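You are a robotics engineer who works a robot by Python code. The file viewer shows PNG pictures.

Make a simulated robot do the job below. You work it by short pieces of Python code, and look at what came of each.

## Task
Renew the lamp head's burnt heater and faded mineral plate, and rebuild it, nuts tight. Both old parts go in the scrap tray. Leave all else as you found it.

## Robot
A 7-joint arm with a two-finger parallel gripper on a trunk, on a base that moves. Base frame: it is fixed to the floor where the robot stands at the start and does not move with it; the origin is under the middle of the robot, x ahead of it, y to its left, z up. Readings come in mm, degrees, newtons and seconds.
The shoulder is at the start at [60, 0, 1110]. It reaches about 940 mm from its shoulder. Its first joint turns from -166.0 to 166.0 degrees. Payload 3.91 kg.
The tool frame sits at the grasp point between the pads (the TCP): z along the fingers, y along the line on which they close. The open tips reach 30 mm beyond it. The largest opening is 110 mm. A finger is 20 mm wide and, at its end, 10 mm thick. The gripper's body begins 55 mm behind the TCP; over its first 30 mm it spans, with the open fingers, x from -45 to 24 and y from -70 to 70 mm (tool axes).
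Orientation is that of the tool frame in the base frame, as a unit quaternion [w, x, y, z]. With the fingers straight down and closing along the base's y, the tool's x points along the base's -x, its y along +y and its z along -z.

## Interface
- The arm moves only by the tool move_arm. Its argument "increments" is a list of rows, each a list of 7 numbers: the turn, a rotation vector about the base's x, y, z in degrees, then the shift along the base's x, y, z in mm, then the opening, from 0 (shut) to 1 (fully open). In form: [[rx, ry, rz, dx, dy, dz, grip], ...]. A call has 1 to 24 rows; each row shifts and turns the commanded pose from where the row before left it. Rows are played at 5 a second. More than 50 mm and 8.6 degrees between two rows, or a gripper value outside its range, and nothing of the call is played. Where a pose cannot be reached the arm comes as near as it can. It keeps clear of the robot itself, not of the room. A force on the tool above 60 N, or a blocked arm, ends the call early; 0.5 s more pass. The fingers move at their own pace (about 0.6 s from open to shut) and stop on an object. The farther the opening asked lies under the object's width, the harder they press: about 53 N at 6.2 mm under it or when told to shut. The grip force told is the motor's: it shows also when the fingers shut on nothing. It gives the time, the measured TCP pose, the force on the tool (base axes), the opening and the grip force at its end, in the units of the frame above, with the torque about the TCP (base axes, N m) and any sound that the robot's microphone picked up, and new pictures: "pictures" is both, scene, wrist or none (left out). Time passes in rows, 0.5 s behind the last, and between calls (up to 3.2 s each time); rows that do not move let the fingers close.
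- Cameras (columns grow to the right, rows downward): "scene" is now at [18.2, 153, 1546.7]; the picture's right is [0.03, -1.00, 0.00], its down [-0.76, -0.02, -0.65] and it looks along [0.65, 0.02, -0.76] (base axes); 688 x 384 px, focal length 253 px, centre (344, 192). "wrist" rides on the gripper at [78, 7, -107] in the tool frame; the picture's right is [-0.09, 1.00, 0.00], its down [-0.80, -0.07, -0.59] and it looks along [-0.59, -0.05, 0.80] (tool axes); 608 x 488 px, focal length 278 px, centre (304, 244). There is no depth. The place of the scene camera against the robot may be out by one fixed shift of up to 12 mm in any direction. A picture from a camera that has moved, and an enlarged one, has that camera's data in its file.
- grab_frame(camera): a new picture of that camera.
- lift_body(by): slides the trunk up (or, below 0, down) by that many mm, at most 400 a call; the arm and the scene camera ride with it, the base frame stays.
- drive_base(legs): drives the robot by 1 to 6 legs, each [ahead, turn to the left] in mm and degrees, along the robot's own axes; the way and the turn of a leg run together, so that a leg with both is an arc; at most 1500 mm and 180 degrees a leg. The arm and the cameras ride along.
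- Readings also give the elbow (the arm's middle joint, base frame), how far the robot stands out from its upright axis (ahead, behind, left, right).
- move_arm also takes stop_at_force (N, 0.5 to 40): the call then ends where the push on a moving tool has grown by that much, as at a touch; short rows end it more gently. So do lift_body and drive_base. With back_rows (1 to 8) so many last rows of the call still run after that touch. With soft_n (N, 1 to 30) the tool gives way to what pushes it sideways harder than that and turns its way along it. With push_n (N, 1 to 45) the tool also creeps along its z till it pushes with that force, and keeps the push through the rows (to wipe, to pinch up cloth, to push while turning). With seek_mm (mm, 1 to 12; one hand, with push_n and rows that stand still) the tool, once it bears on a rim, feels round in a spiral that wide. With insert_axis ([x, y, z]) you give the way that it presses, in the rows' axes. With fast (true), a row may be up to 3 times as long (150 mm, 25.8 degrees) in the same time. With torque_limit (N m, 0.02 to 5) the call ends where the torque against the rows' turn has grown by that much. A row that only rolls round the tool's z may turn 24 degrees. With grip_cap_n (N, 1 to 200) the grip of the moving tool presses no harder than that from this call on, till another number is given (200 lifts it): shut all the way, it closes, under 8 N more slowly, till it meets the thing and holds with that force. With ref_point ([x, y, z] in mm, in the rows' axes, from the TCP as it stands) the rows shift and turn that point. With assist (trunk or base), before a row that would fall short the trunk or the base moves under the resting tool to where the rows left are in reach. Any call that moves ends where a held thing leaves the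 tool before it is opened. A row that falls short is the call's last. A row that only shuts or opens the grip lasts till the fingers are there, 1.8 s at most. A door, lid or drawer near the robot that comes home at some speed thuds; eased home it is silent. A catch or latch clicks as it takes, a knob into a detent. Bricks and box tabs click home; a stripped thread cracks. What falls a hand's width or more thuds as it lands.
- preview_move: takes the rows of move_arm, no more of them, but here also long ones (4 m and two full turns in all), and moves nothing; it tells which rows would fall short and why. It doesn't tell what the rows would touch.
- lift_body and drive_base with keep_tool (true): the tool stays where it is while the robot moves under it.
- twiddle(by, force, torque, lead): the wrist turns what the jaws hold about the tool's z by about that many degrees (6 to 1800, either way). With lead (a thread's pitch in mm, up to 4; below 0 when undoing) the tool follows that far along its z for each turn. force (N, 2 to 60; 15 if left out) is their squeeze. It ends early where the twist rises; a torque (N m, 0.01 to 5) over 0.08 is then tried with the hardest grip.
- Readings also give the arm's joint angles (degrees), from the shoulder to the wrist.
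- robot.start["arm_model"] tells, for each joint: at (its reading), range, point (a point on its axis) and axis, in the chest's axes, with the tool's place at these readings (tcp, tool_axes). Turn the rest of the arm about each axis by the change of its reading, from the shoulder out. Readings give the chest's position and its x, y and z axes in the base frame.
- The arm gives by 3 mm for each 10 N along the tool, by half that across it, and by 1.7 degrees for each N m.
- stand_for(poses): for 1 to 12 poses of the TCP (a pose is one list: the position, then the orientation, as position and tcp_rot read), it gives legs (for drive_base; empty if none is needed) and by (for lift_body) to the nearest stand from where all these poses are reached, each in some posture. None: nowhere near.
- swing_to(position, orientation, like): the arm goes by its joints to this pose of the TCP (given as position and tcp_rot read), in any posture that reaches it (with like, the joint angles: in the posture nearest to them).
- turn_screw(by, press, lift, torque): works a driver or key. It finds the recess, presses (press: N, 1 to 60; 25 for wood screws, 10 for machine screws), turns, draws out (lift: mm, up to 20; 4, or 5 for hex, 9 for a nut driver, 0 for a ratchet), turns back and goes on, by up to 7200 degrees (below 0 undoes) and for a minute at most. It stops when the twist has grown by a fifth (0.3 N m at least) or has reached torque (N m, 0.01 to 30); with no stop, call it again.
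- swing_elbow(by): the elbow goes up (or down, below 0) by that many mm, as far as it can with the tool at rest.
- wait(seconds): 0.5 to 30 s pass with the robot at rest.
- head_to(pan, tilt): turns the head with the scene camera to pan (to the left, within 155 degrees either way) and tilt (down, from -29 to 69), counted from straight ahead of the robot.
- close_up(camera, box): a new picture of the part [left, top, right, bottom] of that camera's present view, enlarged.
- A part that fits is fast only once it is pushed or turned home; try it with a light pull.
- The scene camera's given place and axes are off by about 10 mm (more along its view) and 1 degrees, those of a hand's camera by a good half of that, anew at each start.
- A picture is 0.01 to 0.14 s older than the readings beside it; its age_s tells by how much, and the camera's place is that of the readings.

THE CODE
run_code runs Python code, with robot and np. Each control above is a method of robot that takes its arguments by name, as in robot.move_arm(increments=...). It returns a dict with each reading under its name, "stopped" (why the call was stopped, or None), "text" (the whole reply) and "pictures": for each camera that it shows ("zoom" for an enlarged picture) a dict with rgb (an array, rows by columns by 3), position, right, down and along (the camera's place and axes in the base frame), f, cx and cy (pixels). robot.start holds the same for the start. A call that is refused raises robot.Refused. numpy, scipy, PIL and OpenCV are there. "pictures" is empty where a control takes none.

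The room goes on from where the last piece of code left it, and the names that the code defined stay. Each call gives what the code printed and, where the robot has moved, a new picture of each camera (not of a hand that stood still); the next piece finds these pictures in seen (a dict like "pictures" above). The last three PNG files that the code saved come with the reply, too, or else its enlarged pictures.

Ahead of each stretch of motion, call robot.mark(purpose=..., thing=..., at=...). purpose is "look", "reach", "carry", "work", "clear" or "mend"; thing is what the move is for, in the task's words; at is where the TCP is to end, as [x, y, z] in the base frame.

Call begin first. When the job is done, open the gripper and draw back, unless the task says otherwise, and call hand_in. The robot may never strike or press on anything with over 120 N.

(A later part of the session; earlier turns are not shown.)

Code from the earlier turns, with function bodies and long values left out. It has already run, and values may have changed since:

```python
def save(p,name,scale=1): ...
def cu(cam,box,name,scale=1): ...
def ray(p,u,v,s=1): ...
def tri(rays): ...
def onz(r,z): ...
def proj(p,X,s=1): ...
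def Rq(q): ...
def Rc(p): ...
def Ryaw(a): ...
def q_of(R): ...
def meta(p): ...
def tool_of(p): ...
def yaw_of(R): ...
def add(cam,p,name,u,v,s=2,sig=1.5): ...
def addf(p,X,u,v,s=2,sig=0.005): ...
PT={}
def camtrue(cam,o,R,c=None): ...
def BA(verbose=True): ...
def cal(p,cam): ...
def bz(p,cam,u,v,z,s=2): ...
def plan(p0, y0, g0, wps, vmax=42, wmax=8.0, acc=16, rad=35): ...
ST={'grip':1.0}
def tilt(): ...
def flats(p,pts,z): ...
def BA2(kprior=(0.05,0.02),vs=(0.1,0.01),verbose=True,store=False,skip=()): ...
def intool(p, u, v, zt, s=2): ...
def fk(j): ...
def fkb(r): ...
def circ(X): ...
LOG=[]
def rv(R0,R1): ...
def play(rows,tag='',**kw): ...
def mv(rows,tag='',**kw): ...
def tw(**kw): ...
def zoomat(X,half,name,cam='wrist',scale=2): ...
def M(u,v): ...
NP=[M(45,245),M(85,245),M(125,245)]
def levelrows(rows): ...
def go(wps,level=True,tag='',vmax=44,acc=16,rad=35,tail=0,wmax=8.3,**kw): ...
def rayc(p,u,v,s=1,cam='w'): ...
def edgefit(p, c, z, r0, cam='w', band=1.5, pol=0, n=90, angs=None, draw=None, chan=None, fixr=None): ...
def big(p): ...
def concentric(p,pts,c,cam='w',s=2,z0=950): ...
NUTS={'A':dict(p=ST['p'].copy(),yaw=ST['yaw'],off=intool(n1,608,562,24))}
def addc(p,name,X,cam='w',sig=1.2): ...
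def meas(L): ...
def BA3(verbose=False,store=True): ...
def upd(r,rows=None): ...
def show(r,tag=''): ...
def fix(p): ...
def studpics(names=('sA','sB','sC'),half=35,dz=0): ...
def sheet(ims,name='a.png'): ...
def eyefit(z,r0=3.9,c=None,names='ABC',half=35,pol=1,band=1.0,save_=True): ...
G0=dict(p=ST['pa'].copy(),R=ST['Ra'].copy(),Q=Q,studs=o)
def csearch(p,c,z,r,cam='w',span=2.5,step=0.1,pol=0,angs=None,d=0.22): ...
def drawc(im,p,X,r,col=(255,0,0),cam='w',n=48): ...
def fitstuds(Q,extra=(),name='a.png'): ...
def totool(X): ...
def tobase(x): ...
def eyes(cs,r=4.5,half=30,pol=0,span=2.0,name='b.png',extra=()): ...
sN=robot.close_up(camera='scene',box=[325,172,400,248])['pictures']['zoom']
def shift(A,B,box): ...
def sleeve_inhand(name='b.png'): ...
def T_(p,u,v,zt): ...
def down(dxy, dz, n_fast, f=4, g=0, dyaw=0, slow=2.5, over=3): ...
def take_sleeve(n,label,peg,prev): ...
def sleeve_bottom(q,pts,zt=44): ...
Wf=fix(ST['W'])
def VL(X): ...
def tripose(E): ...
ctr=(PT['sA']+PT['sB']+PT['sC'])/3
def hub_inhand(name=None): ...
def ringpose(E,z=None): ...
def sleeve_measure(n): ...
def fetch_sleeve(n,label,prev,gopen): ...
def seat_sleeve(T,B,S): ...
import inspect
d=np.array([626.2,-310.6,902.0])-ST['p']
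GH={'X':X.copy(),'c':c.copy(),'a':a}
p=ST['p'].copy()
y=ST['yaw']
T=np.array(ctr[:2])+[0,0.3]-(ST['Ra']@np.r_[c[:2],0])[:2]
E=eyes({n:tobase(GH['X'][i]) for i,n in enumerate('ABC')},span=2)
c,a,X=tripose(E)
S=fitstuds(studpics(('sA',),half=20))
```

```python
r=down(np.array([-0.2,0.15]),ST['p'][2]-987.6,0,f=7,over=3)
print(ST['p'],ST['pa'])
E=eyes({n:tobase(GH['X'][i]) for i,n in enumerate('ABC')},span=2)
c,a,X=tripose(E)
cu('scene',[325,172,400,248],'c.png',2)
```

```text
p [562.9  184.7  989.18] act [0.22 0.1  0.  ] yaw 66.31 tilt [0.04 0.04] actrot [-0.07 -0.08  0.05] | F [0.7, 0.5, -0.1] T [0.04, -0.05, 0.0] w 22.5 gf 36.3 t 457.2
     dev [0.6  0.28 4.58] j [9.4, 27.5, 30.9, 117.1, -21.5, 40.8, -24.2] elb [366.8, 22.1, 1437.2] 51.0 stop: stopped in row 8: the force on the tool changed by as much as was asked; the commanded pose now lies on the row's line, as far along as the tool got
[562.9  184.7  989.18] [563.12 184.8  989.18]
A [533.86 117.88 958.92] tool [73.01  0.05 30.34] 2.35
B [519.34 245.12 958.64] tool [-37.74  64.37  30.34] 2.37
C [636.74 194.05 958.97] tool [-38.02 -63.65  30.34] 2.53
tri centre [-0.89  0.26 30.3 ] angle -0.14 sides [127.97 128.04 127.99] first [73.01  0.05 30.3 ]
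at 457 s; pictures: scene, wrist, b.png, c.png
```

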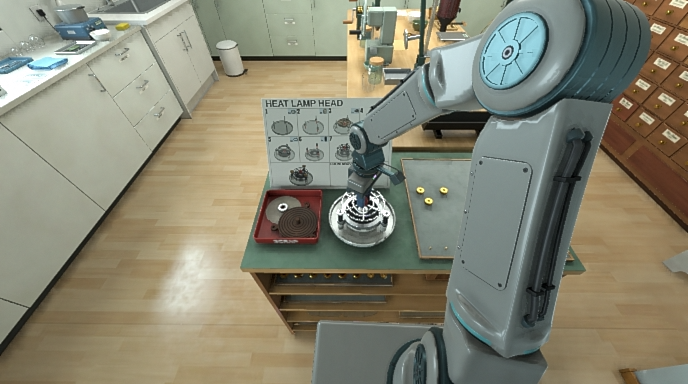

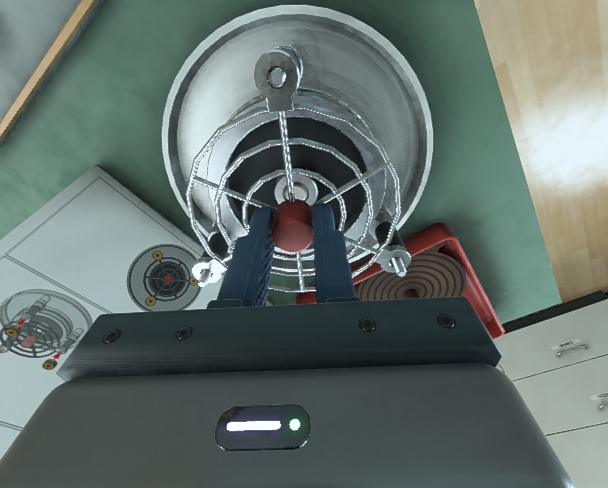

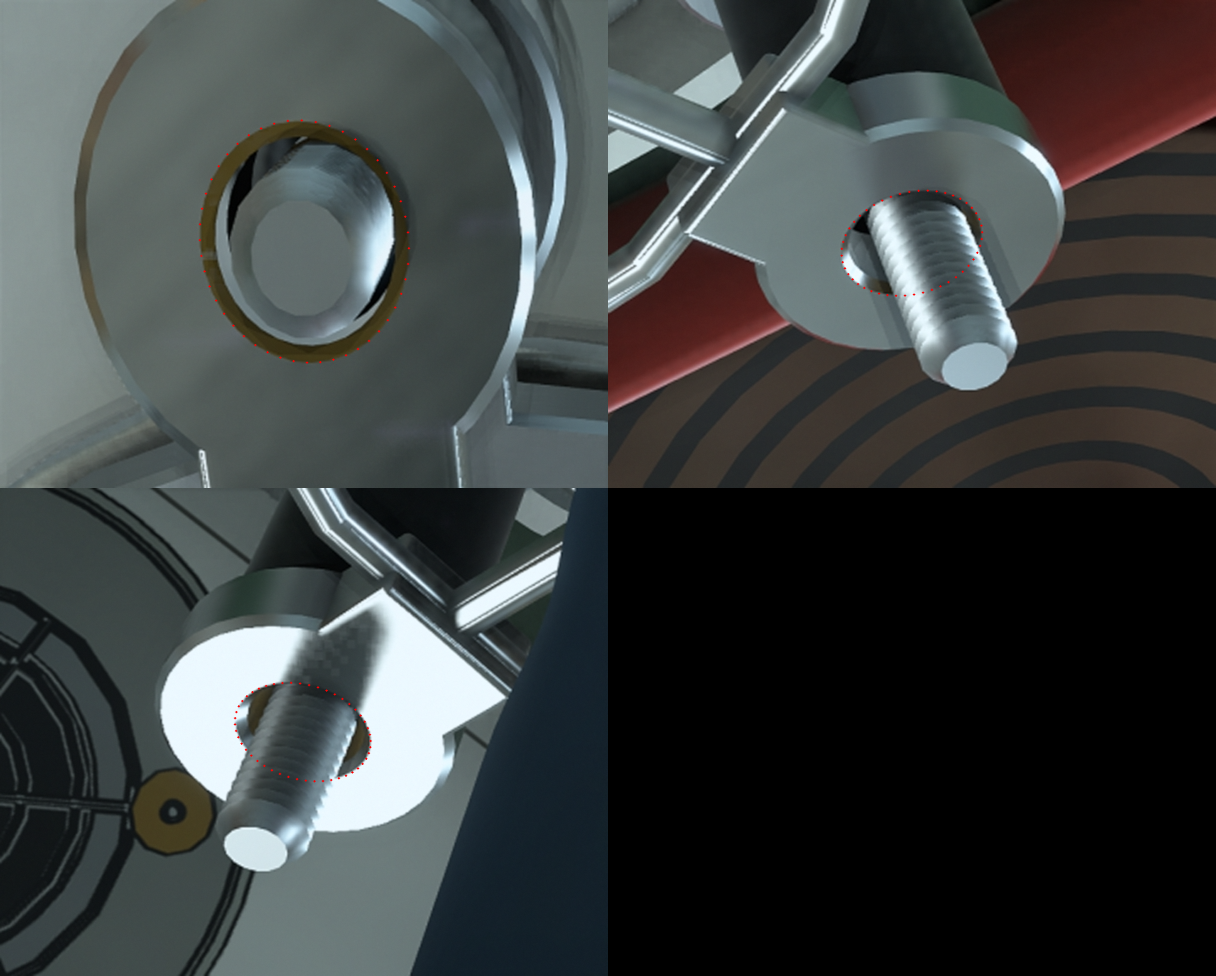

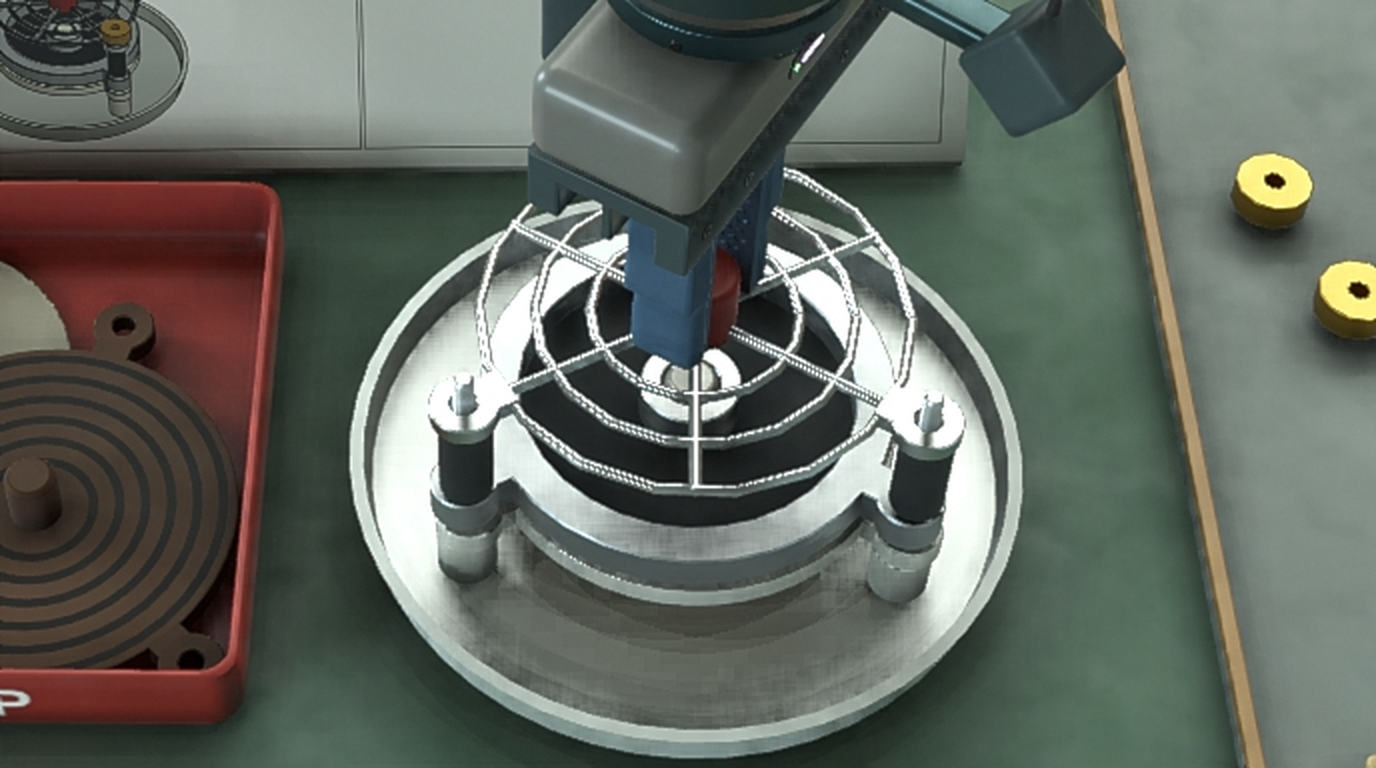

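```python
S=fitstuds(studpics(half=35))
print({k:v for k,v in G0.items() if k!='eyes'})
for n in 'ABC':print(n,S['s'+n],E[n],S['s'+n]-E[n],totool(S['s'+n]))
c2,a2,X2=tripose({n:S['s'+n] for n in 'ABC'});print(tobase(c2),tobase(c))
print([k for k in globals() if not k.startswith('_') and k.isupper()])
```

```text
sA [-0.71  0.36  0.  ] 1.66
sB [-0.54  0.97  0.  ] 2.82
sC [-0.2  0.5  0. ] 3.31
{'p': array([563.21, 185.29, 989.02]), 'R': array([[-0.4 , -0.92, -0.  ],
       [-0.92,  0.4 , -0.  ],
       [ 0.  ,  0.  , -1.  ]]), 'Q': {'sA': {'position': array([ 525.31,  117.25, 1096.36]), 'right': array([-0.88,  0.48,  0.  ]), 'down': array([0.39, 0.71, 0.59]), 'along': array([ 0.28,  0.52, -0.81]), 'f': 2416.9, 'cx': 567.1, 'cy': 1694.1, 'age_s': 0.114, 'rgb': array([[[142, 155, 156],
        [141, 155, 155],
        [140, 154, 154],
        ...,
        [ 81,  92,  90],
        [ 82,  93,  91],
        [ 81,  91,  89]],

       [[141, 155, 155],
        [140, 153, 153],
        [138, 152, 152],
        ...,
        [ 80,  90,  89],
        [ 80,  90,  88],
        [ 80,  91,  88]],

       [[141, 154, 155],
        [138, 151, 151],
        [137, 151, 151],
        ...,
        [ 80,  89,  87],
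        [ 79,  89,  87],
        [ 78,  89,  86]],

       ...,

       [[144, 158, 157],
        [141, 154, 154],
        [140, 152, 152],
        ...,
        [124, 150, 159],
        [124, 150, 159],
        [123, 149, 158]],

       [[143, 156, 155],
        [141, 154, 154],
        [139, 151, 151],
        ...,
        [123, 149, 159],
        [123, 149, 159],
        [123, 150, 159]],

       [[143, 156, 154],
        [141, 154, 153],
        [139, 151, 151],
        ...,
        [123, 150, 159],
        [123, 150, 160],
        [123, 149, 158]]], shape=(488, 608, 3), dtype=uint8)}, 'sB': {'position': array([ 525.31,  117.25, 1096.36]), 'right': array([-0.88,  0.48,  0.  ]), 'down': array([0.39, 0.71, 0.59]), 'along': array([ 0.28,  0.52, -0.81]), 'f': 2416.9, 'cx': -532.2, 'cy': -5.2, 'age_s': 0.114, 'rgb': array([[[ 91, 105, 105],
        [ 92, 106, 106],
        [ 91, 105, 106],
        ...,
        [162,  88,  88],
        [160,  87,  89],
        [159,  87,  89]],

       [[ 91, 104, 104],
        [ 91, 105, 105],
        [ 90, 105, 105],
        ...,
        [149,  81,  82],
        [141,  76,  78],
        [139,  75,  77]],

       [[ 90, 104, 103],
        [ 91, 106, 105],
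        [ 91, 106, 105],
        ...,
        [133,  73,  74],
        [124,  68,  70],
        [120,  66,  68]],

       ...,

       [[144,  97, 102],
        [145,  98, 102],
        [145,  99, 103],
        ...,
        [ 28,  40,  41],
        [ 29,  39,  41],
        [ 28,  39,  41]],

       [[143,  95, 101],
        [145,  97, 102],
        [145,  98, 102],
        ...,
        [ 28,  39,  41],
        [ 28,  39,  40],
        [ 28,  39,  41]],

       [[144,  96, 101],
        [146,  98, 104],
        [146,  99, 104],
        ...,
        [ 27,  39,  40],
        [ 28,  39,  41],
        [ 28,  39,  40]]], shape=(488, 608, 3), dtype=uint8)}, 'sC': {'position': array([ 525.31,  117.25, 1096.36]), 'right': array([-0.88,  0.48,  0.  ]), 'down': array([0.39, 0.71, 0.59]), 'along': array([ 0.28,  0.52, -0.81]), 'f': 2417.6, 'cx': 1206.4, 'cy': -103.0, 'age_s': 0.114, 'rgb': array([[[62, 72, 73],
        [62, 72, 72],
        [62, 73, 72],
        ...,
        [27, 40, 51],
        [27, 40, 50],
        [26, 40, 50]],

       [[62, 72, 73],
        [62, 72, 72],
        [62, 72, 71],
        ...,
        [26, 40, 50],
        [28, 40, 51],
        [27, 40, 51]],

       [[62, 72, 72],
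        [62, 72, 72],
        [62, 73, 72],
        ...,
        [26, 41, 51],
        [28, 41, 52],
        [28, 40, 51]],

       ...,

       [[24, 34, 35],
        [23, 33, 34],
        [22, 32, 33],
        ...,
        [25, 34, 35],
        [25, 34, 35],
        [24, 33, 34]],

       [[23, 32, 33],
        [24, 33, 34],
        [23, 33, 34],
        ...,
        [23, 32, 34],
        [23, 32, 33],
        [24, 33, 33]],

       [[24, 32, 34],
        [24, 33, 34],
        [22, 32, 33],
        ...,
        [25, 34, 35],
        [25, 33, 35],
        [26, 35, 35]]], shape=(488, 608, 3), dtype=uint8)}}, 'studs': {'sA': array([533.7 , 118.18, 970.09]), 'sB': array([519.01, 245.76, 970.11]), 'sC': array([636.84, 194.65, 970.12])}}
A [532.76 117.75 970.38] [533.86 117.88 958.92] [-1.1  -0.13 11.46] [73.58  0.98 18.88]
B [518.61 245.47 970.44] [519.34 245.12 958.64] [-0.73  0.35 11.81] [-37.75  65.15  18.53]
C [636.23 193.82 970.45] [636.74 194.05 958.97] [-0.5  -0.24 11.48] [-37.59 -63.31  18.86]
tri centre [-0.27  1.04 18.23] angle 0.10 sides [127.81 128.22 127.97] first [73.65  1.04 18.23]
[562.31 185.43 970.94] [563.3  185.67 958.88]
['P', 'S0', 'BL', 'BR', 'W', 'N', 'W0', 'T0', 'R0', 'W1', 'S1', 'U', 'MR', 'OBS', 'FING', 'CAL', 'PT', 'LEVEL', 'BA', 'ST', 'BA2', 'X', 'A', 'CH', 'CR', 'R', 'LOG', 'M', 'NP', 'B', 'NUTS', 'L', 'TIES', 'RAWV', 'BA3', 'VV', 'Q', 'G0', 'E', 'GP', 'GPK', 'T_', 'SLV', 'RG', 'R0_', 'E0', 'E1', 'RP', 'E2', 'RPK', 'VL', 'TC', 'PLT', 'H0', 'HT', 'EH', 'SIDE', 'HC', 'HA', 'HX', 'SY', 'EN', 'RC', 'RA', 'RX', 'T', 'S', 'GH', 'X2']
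at 457 s; pictures: a.png
```

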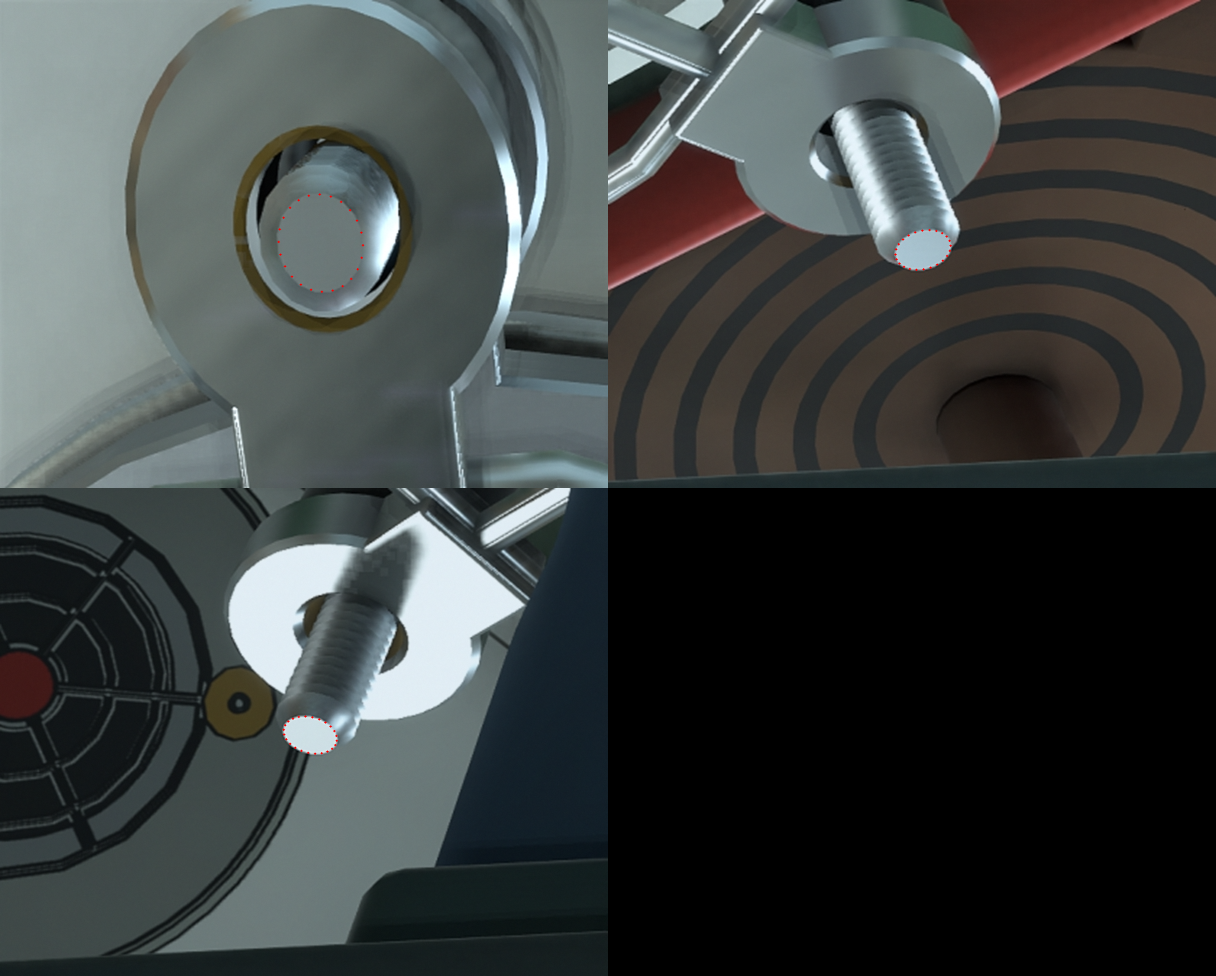

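```python
robot.mark(purpose='clear',thing='wire guard',at=[562.9,184.7,1030])
r=mv([[0,0,0,0,0,0,36]])
E=eyes({n:tobase(GH['X'][i]+[0,0,0.5]) for i,n in enumerate('AB')},span=2)
S=fitstuds(studpics(half=35))
c2,a2,X2=tripose({n:S['s'+n] for n in 'ABC'})
for n in 'AB':print(n,S['s'+n]-E[n])
print(NUTS if not isinstance(NUTS['A'],dict) else {k:{a:b for a,b in v.items() if isinstance(b,(float,int,list,tuple)) or (isinstance(b,np.ndarray) and b.size<10)} for k,v in NUTS.items()})
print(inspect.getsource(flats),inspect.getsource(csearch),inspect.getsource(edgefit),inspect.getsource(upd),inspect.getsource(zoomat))
```

```text
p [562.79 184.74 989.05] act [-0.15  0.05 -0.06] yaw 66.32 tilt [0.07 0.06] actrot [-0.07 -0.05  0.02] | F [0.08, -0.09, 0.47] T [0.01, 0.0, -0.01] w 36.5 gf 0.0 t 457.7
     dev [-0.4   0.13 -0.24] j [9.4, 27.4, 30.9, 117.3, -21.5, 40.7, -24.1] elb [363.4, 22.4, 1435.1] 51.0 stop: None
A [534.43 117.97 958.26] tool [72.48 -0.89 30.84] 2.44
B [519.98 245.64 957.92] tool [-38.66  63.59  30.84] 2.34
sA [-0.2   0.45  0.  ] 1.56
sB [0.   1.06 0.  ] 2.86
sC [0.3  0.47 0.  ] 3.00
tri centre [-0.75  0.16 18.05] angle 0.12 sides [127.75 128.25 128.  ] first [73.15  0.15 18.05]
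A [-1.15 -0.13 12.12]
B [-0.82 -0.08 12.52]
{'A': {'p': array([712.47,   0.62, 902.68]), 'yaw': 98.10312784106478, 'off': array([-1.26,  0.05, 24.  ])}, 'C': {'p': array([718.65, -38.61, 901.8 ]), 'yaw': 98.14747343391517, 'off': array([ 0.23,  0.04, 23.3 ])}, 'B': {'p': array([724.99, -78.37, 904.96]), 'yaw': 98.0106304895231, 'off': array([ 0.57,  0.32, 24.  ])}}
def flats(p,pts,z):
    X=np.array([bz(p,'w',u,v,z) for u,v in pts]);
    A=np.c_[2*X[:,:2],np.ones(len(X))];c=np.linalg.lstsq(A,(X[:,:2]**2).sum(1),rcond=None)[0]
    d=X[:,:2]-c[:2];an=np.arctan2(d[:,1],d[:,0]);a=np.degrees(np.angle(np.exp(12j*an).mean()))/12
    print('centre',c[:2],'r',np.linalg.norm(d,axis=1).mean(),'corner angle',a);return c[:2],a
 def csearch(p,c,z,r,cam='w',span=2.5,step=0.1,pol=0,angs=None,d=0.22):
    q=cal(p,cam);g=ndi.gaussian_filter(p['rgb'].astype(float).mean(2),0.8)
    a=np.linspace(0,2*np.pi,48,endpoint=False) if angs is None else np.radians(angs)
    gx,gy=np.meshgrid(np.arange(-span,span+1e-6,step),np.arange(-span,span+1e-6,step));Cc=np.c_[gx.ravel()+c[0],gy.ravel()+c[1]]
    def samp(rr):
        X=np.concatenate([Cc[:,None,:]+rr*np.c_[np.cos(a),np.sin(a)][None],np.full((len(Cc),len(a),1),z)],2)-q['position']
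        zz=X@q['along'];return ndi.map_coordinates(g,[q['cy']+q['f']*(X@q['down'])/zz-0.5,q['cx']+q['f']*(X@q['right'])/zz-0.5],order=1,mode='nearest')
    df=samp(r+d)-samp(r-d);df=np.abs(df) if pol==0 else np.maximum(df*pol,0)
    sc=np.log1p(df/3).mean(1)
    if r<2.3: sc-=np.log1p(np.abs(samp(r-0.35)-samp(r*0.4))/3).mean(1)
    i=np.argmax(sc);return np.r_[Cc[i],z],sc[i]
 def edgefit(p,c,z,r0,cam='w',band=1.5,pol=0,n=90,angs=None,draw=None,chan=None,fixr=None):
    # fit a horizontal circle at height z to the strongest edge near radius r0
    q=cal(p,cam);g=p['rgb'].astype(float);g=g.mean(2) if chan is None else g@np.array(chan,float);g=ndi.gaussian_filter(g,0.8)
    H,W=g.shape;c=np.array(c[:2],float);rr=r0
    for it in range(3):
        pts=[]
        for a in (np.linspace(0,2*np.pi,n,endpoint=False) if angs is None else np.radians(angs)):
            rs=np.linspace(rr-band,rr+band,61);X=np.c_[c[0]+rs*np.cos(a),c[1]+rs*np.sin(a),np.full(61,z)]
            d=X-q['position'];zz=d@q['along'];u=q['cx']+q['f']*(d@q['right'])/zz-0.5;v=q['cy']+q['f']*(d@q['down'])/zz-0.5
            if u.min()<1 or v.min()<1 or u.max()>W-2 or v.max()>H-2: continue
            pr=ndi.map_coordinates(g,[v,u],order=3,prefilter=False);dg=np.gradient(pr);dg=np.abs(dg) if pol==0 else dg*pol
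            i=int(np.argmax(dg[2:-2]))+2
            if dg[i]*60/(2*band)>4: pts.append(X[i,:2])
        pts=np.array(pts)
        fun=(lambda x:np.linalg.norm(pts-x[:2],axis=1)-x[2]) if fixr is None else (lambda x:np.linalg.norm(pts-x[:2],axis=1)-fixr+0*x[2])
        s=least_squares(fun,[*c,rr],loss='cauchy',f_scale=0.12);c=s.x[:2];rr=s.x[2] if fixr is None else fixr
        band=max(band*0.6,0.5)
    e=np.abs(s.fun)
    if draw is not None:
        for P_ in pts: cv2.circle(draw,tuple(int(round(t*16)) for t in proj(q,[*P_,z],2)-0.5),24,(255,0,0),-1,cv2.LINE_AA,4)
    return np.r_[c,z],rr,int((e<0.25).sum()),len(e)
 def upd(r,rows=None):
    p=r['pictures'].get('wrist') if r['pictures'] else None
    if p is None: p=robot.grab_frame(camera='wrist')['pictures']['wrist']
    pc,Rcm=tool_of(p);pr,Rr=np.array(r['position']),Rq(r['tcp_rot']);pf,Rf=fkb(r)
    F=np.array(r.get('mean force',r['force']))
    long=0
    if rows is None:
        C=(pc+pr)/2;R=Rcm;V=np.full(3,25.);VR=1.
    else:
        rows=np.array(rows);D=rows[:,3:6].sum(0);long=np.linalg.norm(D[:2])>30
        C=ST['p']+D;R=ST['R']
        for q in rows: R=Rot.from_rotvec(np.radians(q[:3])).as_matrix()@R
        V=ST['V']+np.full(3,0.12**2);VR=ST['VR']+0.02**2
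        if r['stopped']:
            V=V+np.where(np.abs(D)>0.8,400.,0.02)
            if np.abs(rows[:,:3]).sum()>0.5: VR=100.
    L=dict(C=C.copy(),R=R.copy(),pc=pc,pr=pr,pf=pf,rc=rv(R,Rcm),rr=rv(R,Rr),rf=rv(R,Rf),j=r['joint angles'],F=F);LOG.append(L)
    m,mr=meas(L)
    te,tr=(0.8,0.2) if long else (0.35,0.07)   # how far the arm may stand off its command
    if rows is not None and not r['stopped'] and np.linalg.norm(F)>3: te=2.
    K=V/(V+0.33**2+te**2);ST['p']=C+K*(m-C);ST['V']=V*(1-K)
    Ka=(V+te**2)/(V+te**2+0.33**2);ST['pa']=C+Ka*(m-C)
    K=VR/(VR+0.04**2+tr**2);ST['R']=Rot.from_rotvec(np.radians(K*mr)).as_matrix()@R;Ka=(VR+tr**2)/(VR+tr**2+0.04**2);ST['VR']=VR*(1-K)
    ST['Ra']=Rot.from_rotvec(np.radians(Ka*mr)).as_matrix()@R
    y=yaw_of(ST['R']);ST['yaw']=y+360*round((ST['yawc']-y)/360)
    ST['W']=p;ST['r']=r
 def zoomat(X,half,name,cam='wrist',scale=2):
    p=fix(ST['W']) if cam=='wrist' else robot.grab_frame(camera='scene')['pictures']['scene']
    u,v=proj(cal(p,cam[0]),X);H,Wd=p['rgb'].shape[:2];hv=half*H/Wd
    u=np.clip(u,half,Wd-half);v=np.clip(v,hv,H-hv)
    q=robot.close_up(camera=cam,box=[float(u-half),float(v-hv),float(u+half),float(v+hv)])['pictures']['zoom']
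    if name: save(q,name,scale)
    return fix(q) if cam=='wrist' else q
at 458 s; pictures: scene, wrist, b.png, a.png
```

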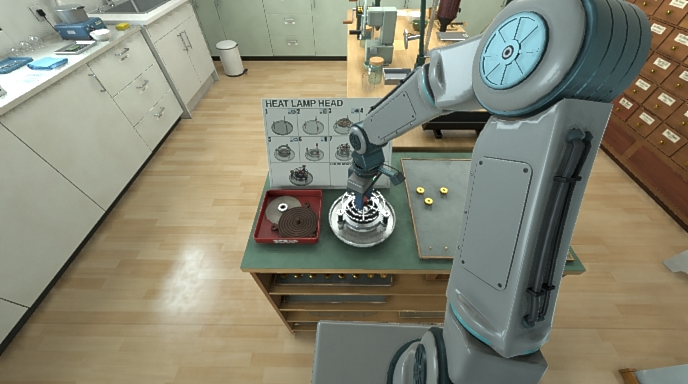

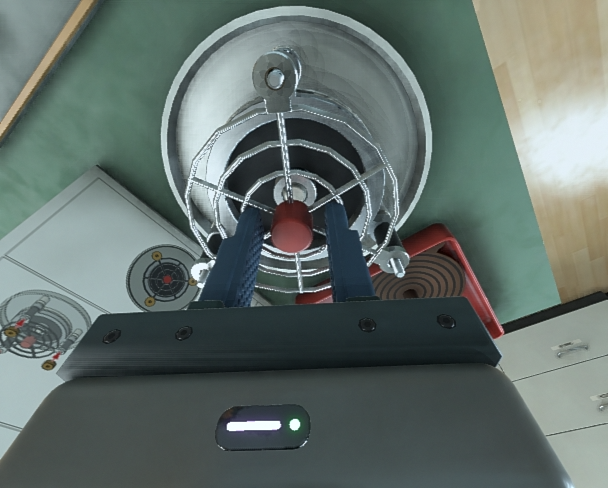

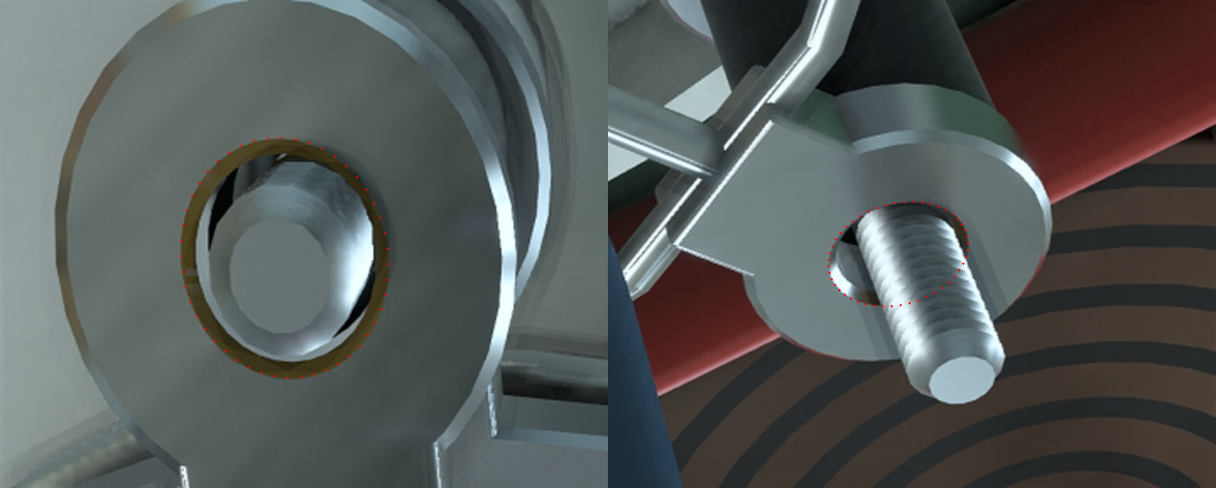

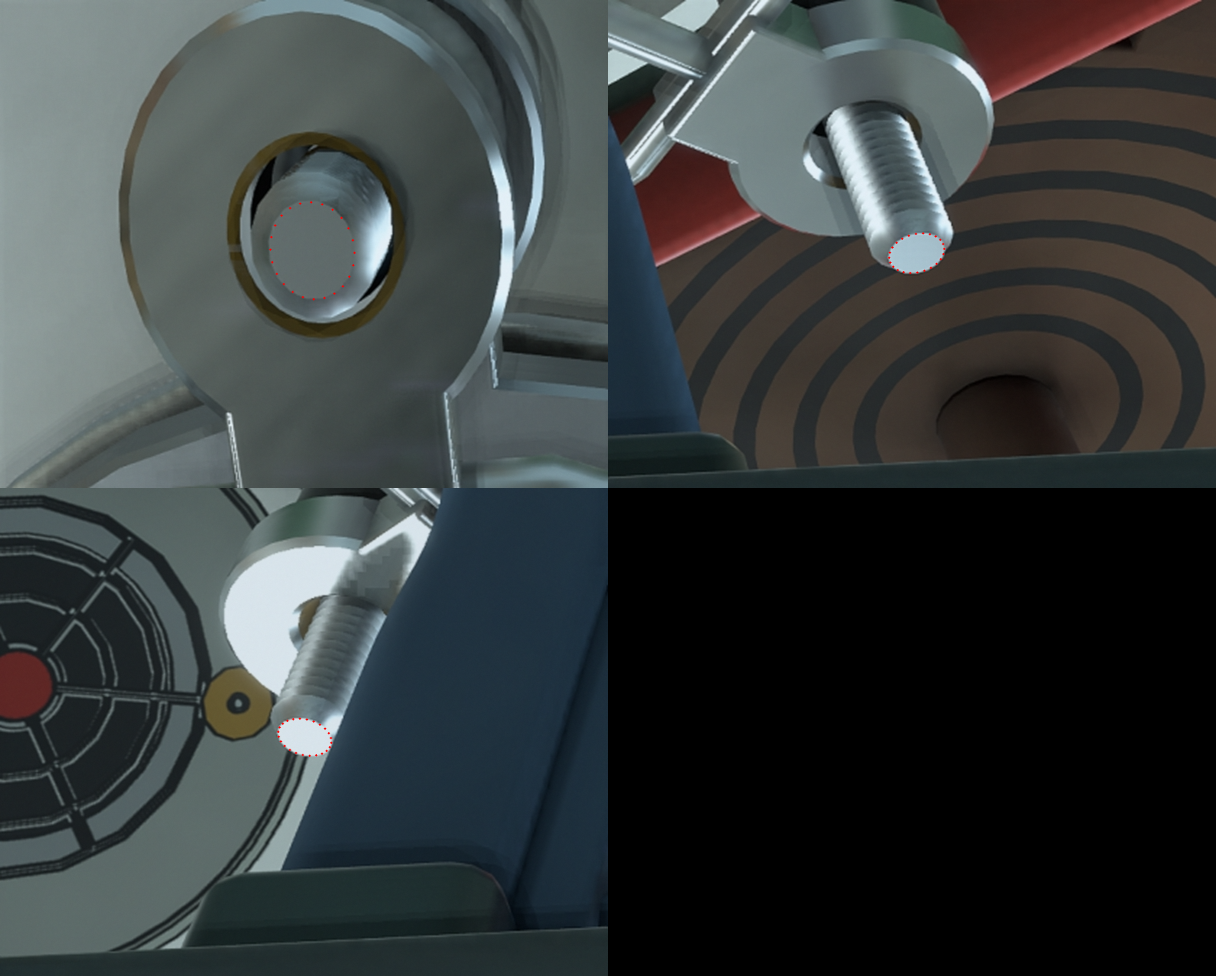

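```python
sheet([big(G0['Q'][n]) for n in ('sA','sB','sC')],'b.png')
q=cu('scene',[400,170,470,215],'c.png',2)
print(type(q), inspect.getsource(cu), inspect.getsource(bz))
import os,glob,time
print(sorted([(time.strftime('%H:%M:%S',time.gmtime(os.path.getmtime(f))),f) for f in glob.glob('*.png')]))
for i,L in enumerate(LOG):
    if 660<L['pc'][0]<760 and -110<L['pc'][1]<40: print(i,np.round(L['pc'],1),np.round(L['F'],1))
```

```text
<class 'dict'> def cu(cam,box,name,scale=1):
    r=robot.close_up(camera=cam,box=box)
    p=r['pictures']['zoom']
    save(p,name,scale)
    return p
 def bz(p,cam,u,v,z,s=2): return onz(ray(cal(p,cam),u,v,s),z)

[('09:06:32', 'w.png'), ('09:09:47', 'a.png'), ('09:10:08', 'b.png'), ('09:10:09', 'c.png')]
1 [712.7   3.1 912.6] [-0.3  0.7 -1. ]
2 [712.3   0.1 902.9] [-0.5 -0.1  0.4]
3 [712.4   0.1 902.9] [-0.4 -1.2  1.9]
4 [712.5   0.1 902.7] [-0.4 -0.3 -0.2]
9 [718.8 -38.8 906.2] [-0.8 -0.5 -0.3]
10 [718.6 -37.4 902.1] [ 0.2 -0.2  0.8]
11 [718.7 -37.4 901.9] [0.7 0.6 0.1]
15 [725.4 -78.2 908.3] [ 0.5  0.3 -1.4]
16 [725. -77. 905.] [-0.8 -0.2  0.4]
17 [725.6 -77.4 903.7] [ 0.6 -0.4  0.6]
at 458 s; pictures: b.png, c.png
```

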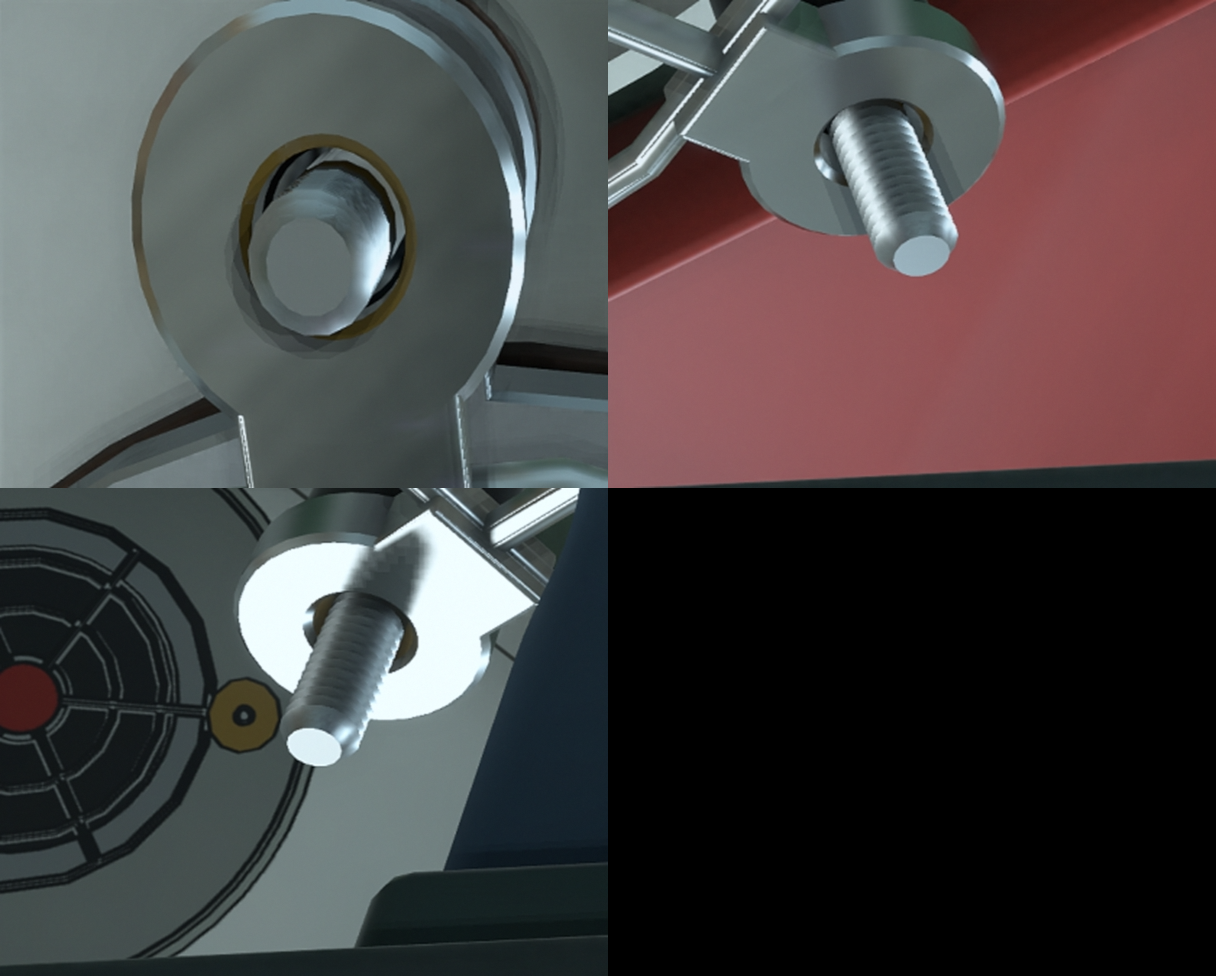

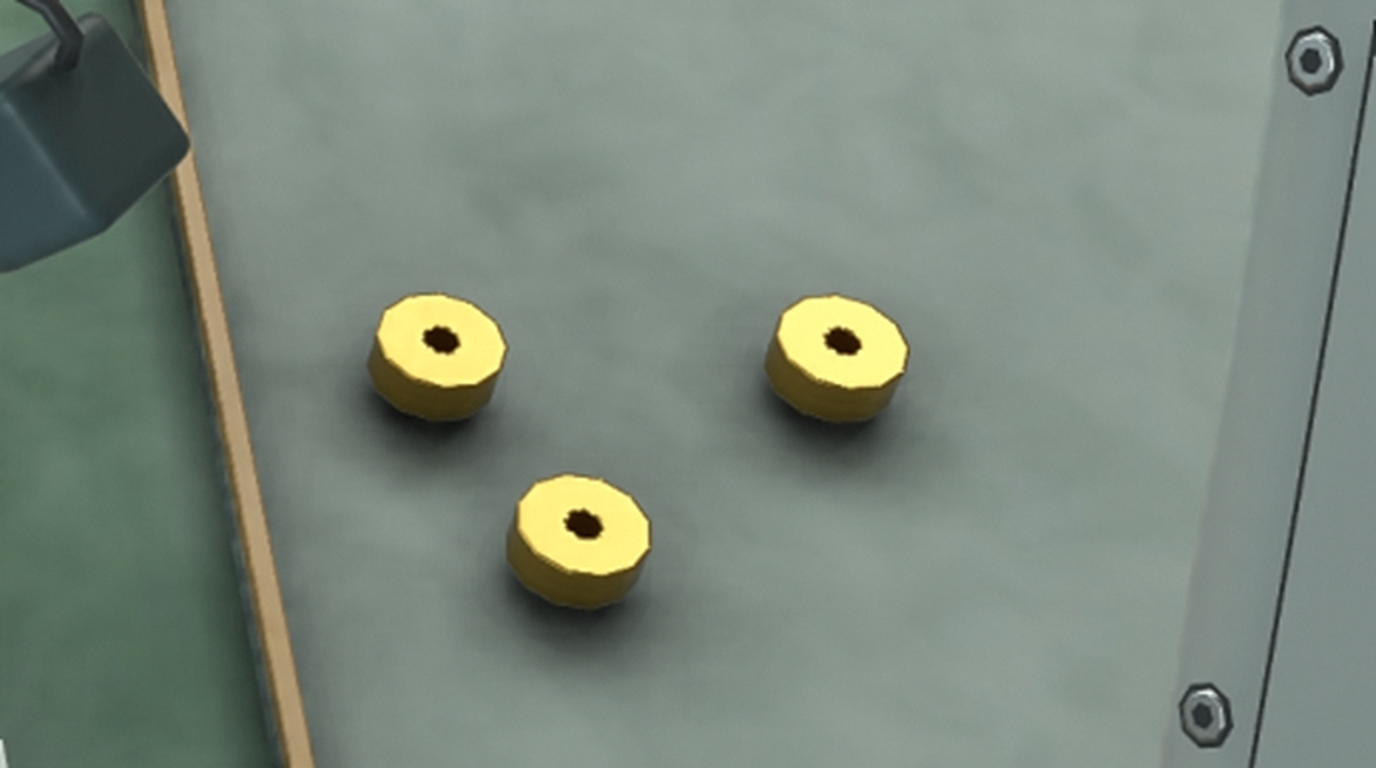

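```python
for u,v in [(440,339),(583,524),(842,340)]: print(bz(q,'s',u,v,879.5))
print(NP)
for i,L in enumerate(LOG): print(i,np.round(L['pc'],0),np.round(L['F'],1))
def findpics(o,path,out,depth=0):
    if isinstance(o,dict):
        if 'rgb' in o and 'position' in o: out.append((path,o));return
        if depth<4:
            for k,v in o.items(): findpics(v,path+'/'+str(k),out,depth+1)
    elif isinstance(o,(list,tuple)) and depth<4 and len(o)<200:
        for k,v in enumerate(o): findpics(v,path+'/'+str(k),out,depth+1)
out=[]
for k,v in list(globals().items()):
    if not k.startswith('_') and k!='out': findpics(v,k,out)
for pth,o in out: print(pth,np.round(o['position']),o['f'],o['rgb'].shape)
```

```text
[712.35   1.06 879.5 ]
[668.07 -24.66 879.5 ]
[724.83 -78.38 879.5 ]
[array([712.83,   1.02]), array([718.63, -38.54]), array([724.43, -78.1 ])]
0 [ 534.  117. 1004.] [ 0.  -0.5 -0.2]
1 [713.   3. 913.] [-0.3  0.7 -1. ]
2 [712.   0. 903.] [-0.5 -0.1  0.4]
3 [712.   0. 903.] [-0.4 -1.2  1.9]
4 [713.   0. 903.] [-0.4 -0.3 -0.2]
5 [ 638.  195. 1023.] [-0.6  0.3  0.1]
6 [637. 193. 995.] [-0.3 -0.1  0.9]
7 [635. 193. 997.] [-0.1  0.1  0.1]
8 [ 636.  193. 1005.] [ 1.1 -0.4  0. ]
9 [719. -39. 906.] [-0.8 -0.5 -0.3]
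10 [719. -37. 902.] [ 0.2 -0.2  0.8]
11 [719. -37. 902.] [0.7 0.6 0.1]
12 [ 521.  243. 1020.] [-0.7  1.1  0. ]
13 [519. 245. 994.] [ 0.1 -0.1  1.4]
14 [ 519.  244. 1004.] [ 0.3  1.3 -1.1]
15 [725. -78. 908.] [ 0.5  0.3 -1.4]
16 [725. -77. 905.] [-0.8 -0.2  0.4]
17 [726. -77. 904.] [ 0.6 -0.4  0.6]
18 [ 564.  185. 1014.] [ 0.5 -0.7  0.1]
19 [564. 186. 988.] [ 0.4 -0.5 -0.8]
20 [564. 186. 988.] [-0.1  0.1  0.1]
21 [ 564.  184. 1016.] [ 0.1 -0.3 -0.7]
22 [ 626. -310.  909.] [ 0.2  1.  -1.1]
23 [ 628. -311.  901.] [ 0.  -0.1 -0.6]
24 [ 628. -311.  901.] [-0.1  0.1  0. ]
25 [ 533.  119. 1004.] [-0.8  1.1  0.5]
26 [534. 118. 966.] [0.4 0.3 0.1]
27 [534. 118. 965.] [0.  0.1 0.1]
28 [ 533.  119. 1028.] [-0.5  0.3 -0.4]
29 [ 509. -110.  939.] [-1.   0.1 -0.5]
30 [ 510. -110.  908.] [0.7 0.1 0.5]
31 [ 510. -110.  908.] [ 0.  -0.2 -0. ]
32 [ 638.  193. 1001.] [-0.7  0.   0.3]
33 [637. 194. 965.] [-0.2  0.1  0.9]
34 [637. 193. 965.] [-0.1  0.   0. ]
35 [505. -66. 939.] [-0.2 -0.4  0. ]
36 [502. -66. 907.] [ 0.  -0.5 -0.3]
37 [502. -66. 907.] [ 0.  -0.   0.5]
38 [519. 246. 999.] [ 0.5 -0.5  0.8]
39 [519. 244. 966.] [-0.3  0.2 -0.1]
40 [520. 245. 965.] [-0.1 -0.  -0.1]
41 [496. -22. 940.] [ 0.5 -0.4 -1.1]
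42 [496. -21. 917.] [1.9 1.  1.4]
43 [497. -20. 909.] [ 0.   0.1 -0.4]
44 [497. -20. 909.] [-0.2  0.1  0.3]
45 [596. 142. 973.] [ 0.4 -0.3 -0.2]
46 [597. 142. 941.] [-0.3 -0.3 -0.2]
47 [597. 141. 939.] [ 0.1 -0.1 -0.1]
48 [596. 142. 945.] [-0.3 -0.5 -2.2]
49 [598. 142. 985.] [-1.5  0.2 -1.7]
50 [ 596.  141. 1007.] [-0.3  0.2 -0.6]
51 [ 619. -105.  904.] [-0.5 -0.4  0.6]
52 [ 620. -104.  900.] [ 0.7  0.  -0.4]
53 [ 621. -105.  896.] [ 0.1  0.2 -1. ]
54 [ 619. -104.  896.] [0. 0. 0.]
55 [564. 186. 985.] [-0.8  0.1  0.3]
56 [565. 186. 943.] [-0.2  0.3  0. ]
57 [565. 186. 943.] [-0.2 -0.1  0. ]
58 [565. 441. 939.] [-0.7 -0.4 -2.6]
59 [567. 443. 898.] [-0.9 -0.1 -2.3]
60 [568. 444. 897.] [-0.2 -0.4  0.2]
61 [564. 186. 976.] [ 0.3 -0.1 -0.4]
62 [562. 186. 941.] [ 0.3  0.2 -0.1]
63 [563. 186. 941.] [ 0.2 -0.2  0. ]
64 [ 564.  186. 1018.] [ 0.4 -0.4 -1.9]
65 [522. 381. 940.] [-0.4 -0.5 -2.8]
66 [522. 381. 907.] [-0.2 -0.4 -1.4]
67 [522. 380. 907.] [-0.   0.1  0.2]
68 [ 680. -169.  934.] [-0.4  0.2 -0.1]
69 [ 682. -169.  905.] [ 0.8 -0.3  0.5]
70 [ 680. -169.  904.] [-0.4 -0.2  0.1]
71 [ 563.  183. 1016.] [ 1.2  0.1 -2.2]
72 [564. 186. 939.] [ 0.1  0.  -1.9]
73 [564. 186. 939.] [ 0.2 -0.   0.2]
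74 [821. -17. 925.] [-0.8  0.2 -0.3]
75 [822. -16. 900.] [-0.6 -0.1  0.4]
76 [822. -18. 899.] [0.  0.2 0. ]
77 [563. 187. 966.] [ 0.8  0.6 -1.4]
78 [564. 185. 942.] [ 0.   0.8 -2.1]
79 [565. 186. 942.] [ 0.   0.3 -0.1]
80 [ 620. -103.  916.] [ 0.2 -0.2 -0.2]
81 [ 621. -105.  897.] [0.  0.2 0.1]
82 [ 621. -105.  897.] [-0.2 -0.   0. ]
83 [ 598.  142. 1007.] [ 0.7 -0.3 -0.7]
84 [600. 143. 941.] [ 0.4 -0.6  0.8]
85 [598. 142. 941.] [ 0.1 -0.2  0.1]
86 [498. -20. 909.] [ 0.5  0.8 -0.1]
87 [498. -20. 909.] [ 0.  -0.1 -0.1]
88 [ 520.  245. 1033.] [ 0.5  0.1 -0.1]
89 [519. 245. 966.] [-0.1 -0.2  1.7]
90 [519. 245. 965.] [0.1 0.1 0.3]
91 [503. -65. 908.] [-0.3 -1.2  1. ]
92 [503. -65. 908.] [-0.   0.1  0.4]
93 [ 637.  193. 1035.] [ 0.7  0.9 -0.8]
94 [637. 194. 966.] [-0.3 -0.3  1.2]
95 [637. 194. 966.] [ 0.2 -0.   0.4]
96 [ 510. -110.  909.] [ 0.  -0.8  0.3]
97 [ 510. -110.  909.] [-0.1 -0.2 -0.2]
98 [ 535.  117. 1036.] [ 0.2 -0.5 -0.4]
99 [534. 117. 995.] [-0.4  0.5 -0.1]
100 [534. 118. 964.] [-0.9  2.9  1.2]
101 [534. 116. 965.] [-0.3  0.8 -0.2]
102 [ 626. -311.  927.] [-0.4 -1.   0.2]
103 [ 626. -310.  900.] [-0.7  1.2  0.5]
104 [ 563.  185. 1013.] [-0.1 -0.2 -1.3]
105 [564. 185. 989.] [ 0.7  0.5 -0.1]
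106 [562. 185. 989.] [ 0.1 -0.1  0.5]
seen/scene [  99.  160. 1551.] 252.7 (384, 688, 3)
seen/wrist [ 524.  117. 1096.] 278.3 (488, 608, 3)
z1 [  18.  153. 1547.] 970.2 (384, 688, 3)
z2 [  18.  153. 1547.] 1141.4 (384, 688, 3)
z3 [  18.  153. 1547.] 882.0 (384, 688, 3)
w1 [ 339. -216. 1232.] 1410.3 (488, 608, 3)
w2 [ 339. -216. 1232.] 905.5 (488, 608, 3)
w3 [ 339. -216. 1232.] 497.7 (488, 608, 3)
w [ 339. -216. 1232.] 497.7 (488, 608, 3)
s1 [  18.  153. 1547.] 2366.4 (384, 688, 3)
s2 [  18.  153. 1547.] 1158.9 (384, 688, 3)
s3 [  18.  153. 1547.] 2695.1 (384, 688, 3)
s4 [  18.  153. 1547.] 1347.5 (384, 688, 3)
S0 [  18.  153. 1547.] 252.7 (384, 688, 3)
t1 [  18.  153. 1547.] 1386.0 (384, 688, 3)
w4 [ 339. -216. 1232.] 1358.3 (488, 608, 3)
w5 [ 339. -216. 1232.] 1358.3 (488, 608, 3)
W0 [ 339. -216. 1232.] 278.3 (488, 608, 3)
r/pictures/wrist [ 524.  117. 1096.] 278.3 (488, 608, 3)
b1 [  18.  153. 1547.] 673.8 (384, 688, 3)
b2 [ 339. -216. 1232.] 436.2 (488, 608, 3)
g [ 495.   50. 1111.] 278.3 (488, 608, 3)
W1 [ 462. -167. 1232.] 278.3 (488, 608, 3)
S1 [ 100.  160. 1547.] 252.7 (384, 688, 3)
w6 [ 462. -167. 1232.] 1358.3 (488, 608, 3)
w7 [ 462. -167. 1232.] 876.3 (488, 608, 3)
w8 [ 462. -167. 1232.] 1991.0 (488, 608, 3)
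w9 [ 462. -167. 1232.] 995.5 (488, 608, 3)
w10 [ 462. -167. 1232.] 940.2 (488, 608, 3)
s5 [ 100.  160. 1547.] 1276.6 (384, 688, 3)
s6 [ 100.  160. 1547.] 1329.1 (384, 688, 3)
ST/W [ 524.  117. 1096.] 278.3 (488, 608, 3)
ST/r/pictures/wrist [ 524.  117. 1096.] 278.3 (488, 608, 3)
Wa [ 456.  115. 1152.] 278.3 (488, 608, 3)
a1 [ 464.  188. 1101.] 1410.3 (488, 608, 3)
a3 [ 456.  115. 1152.] 1208.8 (488, 608, 3)
a4 [ 456.  115. 1152.] 846.2 (488, 608, 3)
a5 [ 456.  115. 1152.] 1057.7 (488, 608, 3)
add3/0 [ 459.  133. 1102.] 1410.3 (488, 608, 3)
pl1 [ 715.  -77. 1018.] 1409.0 (488, 608, 3)
pl2 [ 716.  -78. 1010.] 1410.3 (488, 608, 3)
pl3 [ 716.  -78. 1010.] 650.8 (488, 608, 3)
n1 [ 716.  -78. 1010.] 1410.3 (488, 608, 3)
s7 [  99.  160. 1550.] 2481.4 (384, 688, 3)
p_ [ 700.  241. 1103.] 1410.3 (488, 608, 3)
c1 [ 729. -157. 1012.] 1878.7 (488, 608, 3)
c3 [ 729. -157. 1012.] 1691.5 (488, 608, 3)
k1 [ 466.  188. 1127.] 1878.7 (488, 608, 3)
k2 [ 561.  310. 1112.] 2115.4 (488, 608, 3)
k3 [ 525.  117. 1122.] 1692.3 (488, 608, 3)
c4 [ 729. -157. 1012.] 1880.3 (488, 608, 3)
q [  99.  160. 1551.] 2156.0 (384, 688, 3)
Q/sA [ 533.   99. 1114.] 2416.9 (488, 608, 3)
Q/sB [ 533.   99. 1114.] 2417.6 (488, 608, 3)
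G0/Q/sA [ 525.  117. 1096.] 2416.9 (488, 608, 3)
G0/Q/sB [ 525.  117. 1096.] 2416.9 (488, 608, 3)
G0/Q/sC [ 525.  117. 1096.] 2417.6 (488, 608, 3)
sN [  99.  160. 1549.] 1276.6 (384, 688, 3)
Wf [ 498.  141. 1091.] 278.3 (488, 608, 3)
qa [ 554. -146. 1007.] 1880.3 (488, 608, 3)
qb [ 554. -146. 1007.] 1878.7 (488, 608, 3)
qq [ 554. -146. 1007.] 1878.7 (488, 608, 3)
tq [ 468.  321. 1047.] 367.9 (488, 608, 3)
ts [  99.  160. 1550.] 1764.0 (384, 688, 3)
at 458 s; pictures: none, as the robot has not moved
```

```python
ims=[]
for nm in ['s7','sN','ts','Wf','qa','qb','qq','tq','c1','c3','c4']:
    o=globals()[nm];cam='s' if o['rgb'].shape[0]==384 else 'w'
    uv=[proj(cal(o,cam),np.array(X_)) for X_ in ([718.6,-38.6,879.5],[668,-24.7,879.5])]
    print(nm,np.round(uv))
save(sN,'a.png',2);save(Wf,'b.png',2)
```

```text
s7 [[ 252. -149.]
 [ 219.  -43.]]
sN [[697.  89.]
 [680. 144.]]
ts [[656.  34.]
 [633. 110.]]
Wf [[-43. 167.]
 [-22. 123.]]
qa [[ 100. 1954.]
 [ 452. 1772.]]
qb [[-1248.  1115.]
 [ -896.   933.]]
qq [[-1248.  1115.]
 [ -896.   933.]]
tq [[-1730.  -531.]
 [-1883.  -812.]]
c1 [[ 491. 1162.]
 [ 970. 1282.]]
c3 [[-487. 1673.]
 [ -56. 1781.]]
c4 [[1323.  126.]
 [1803.  245.]]
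at 458 s; pictures: a.png, b.png
```

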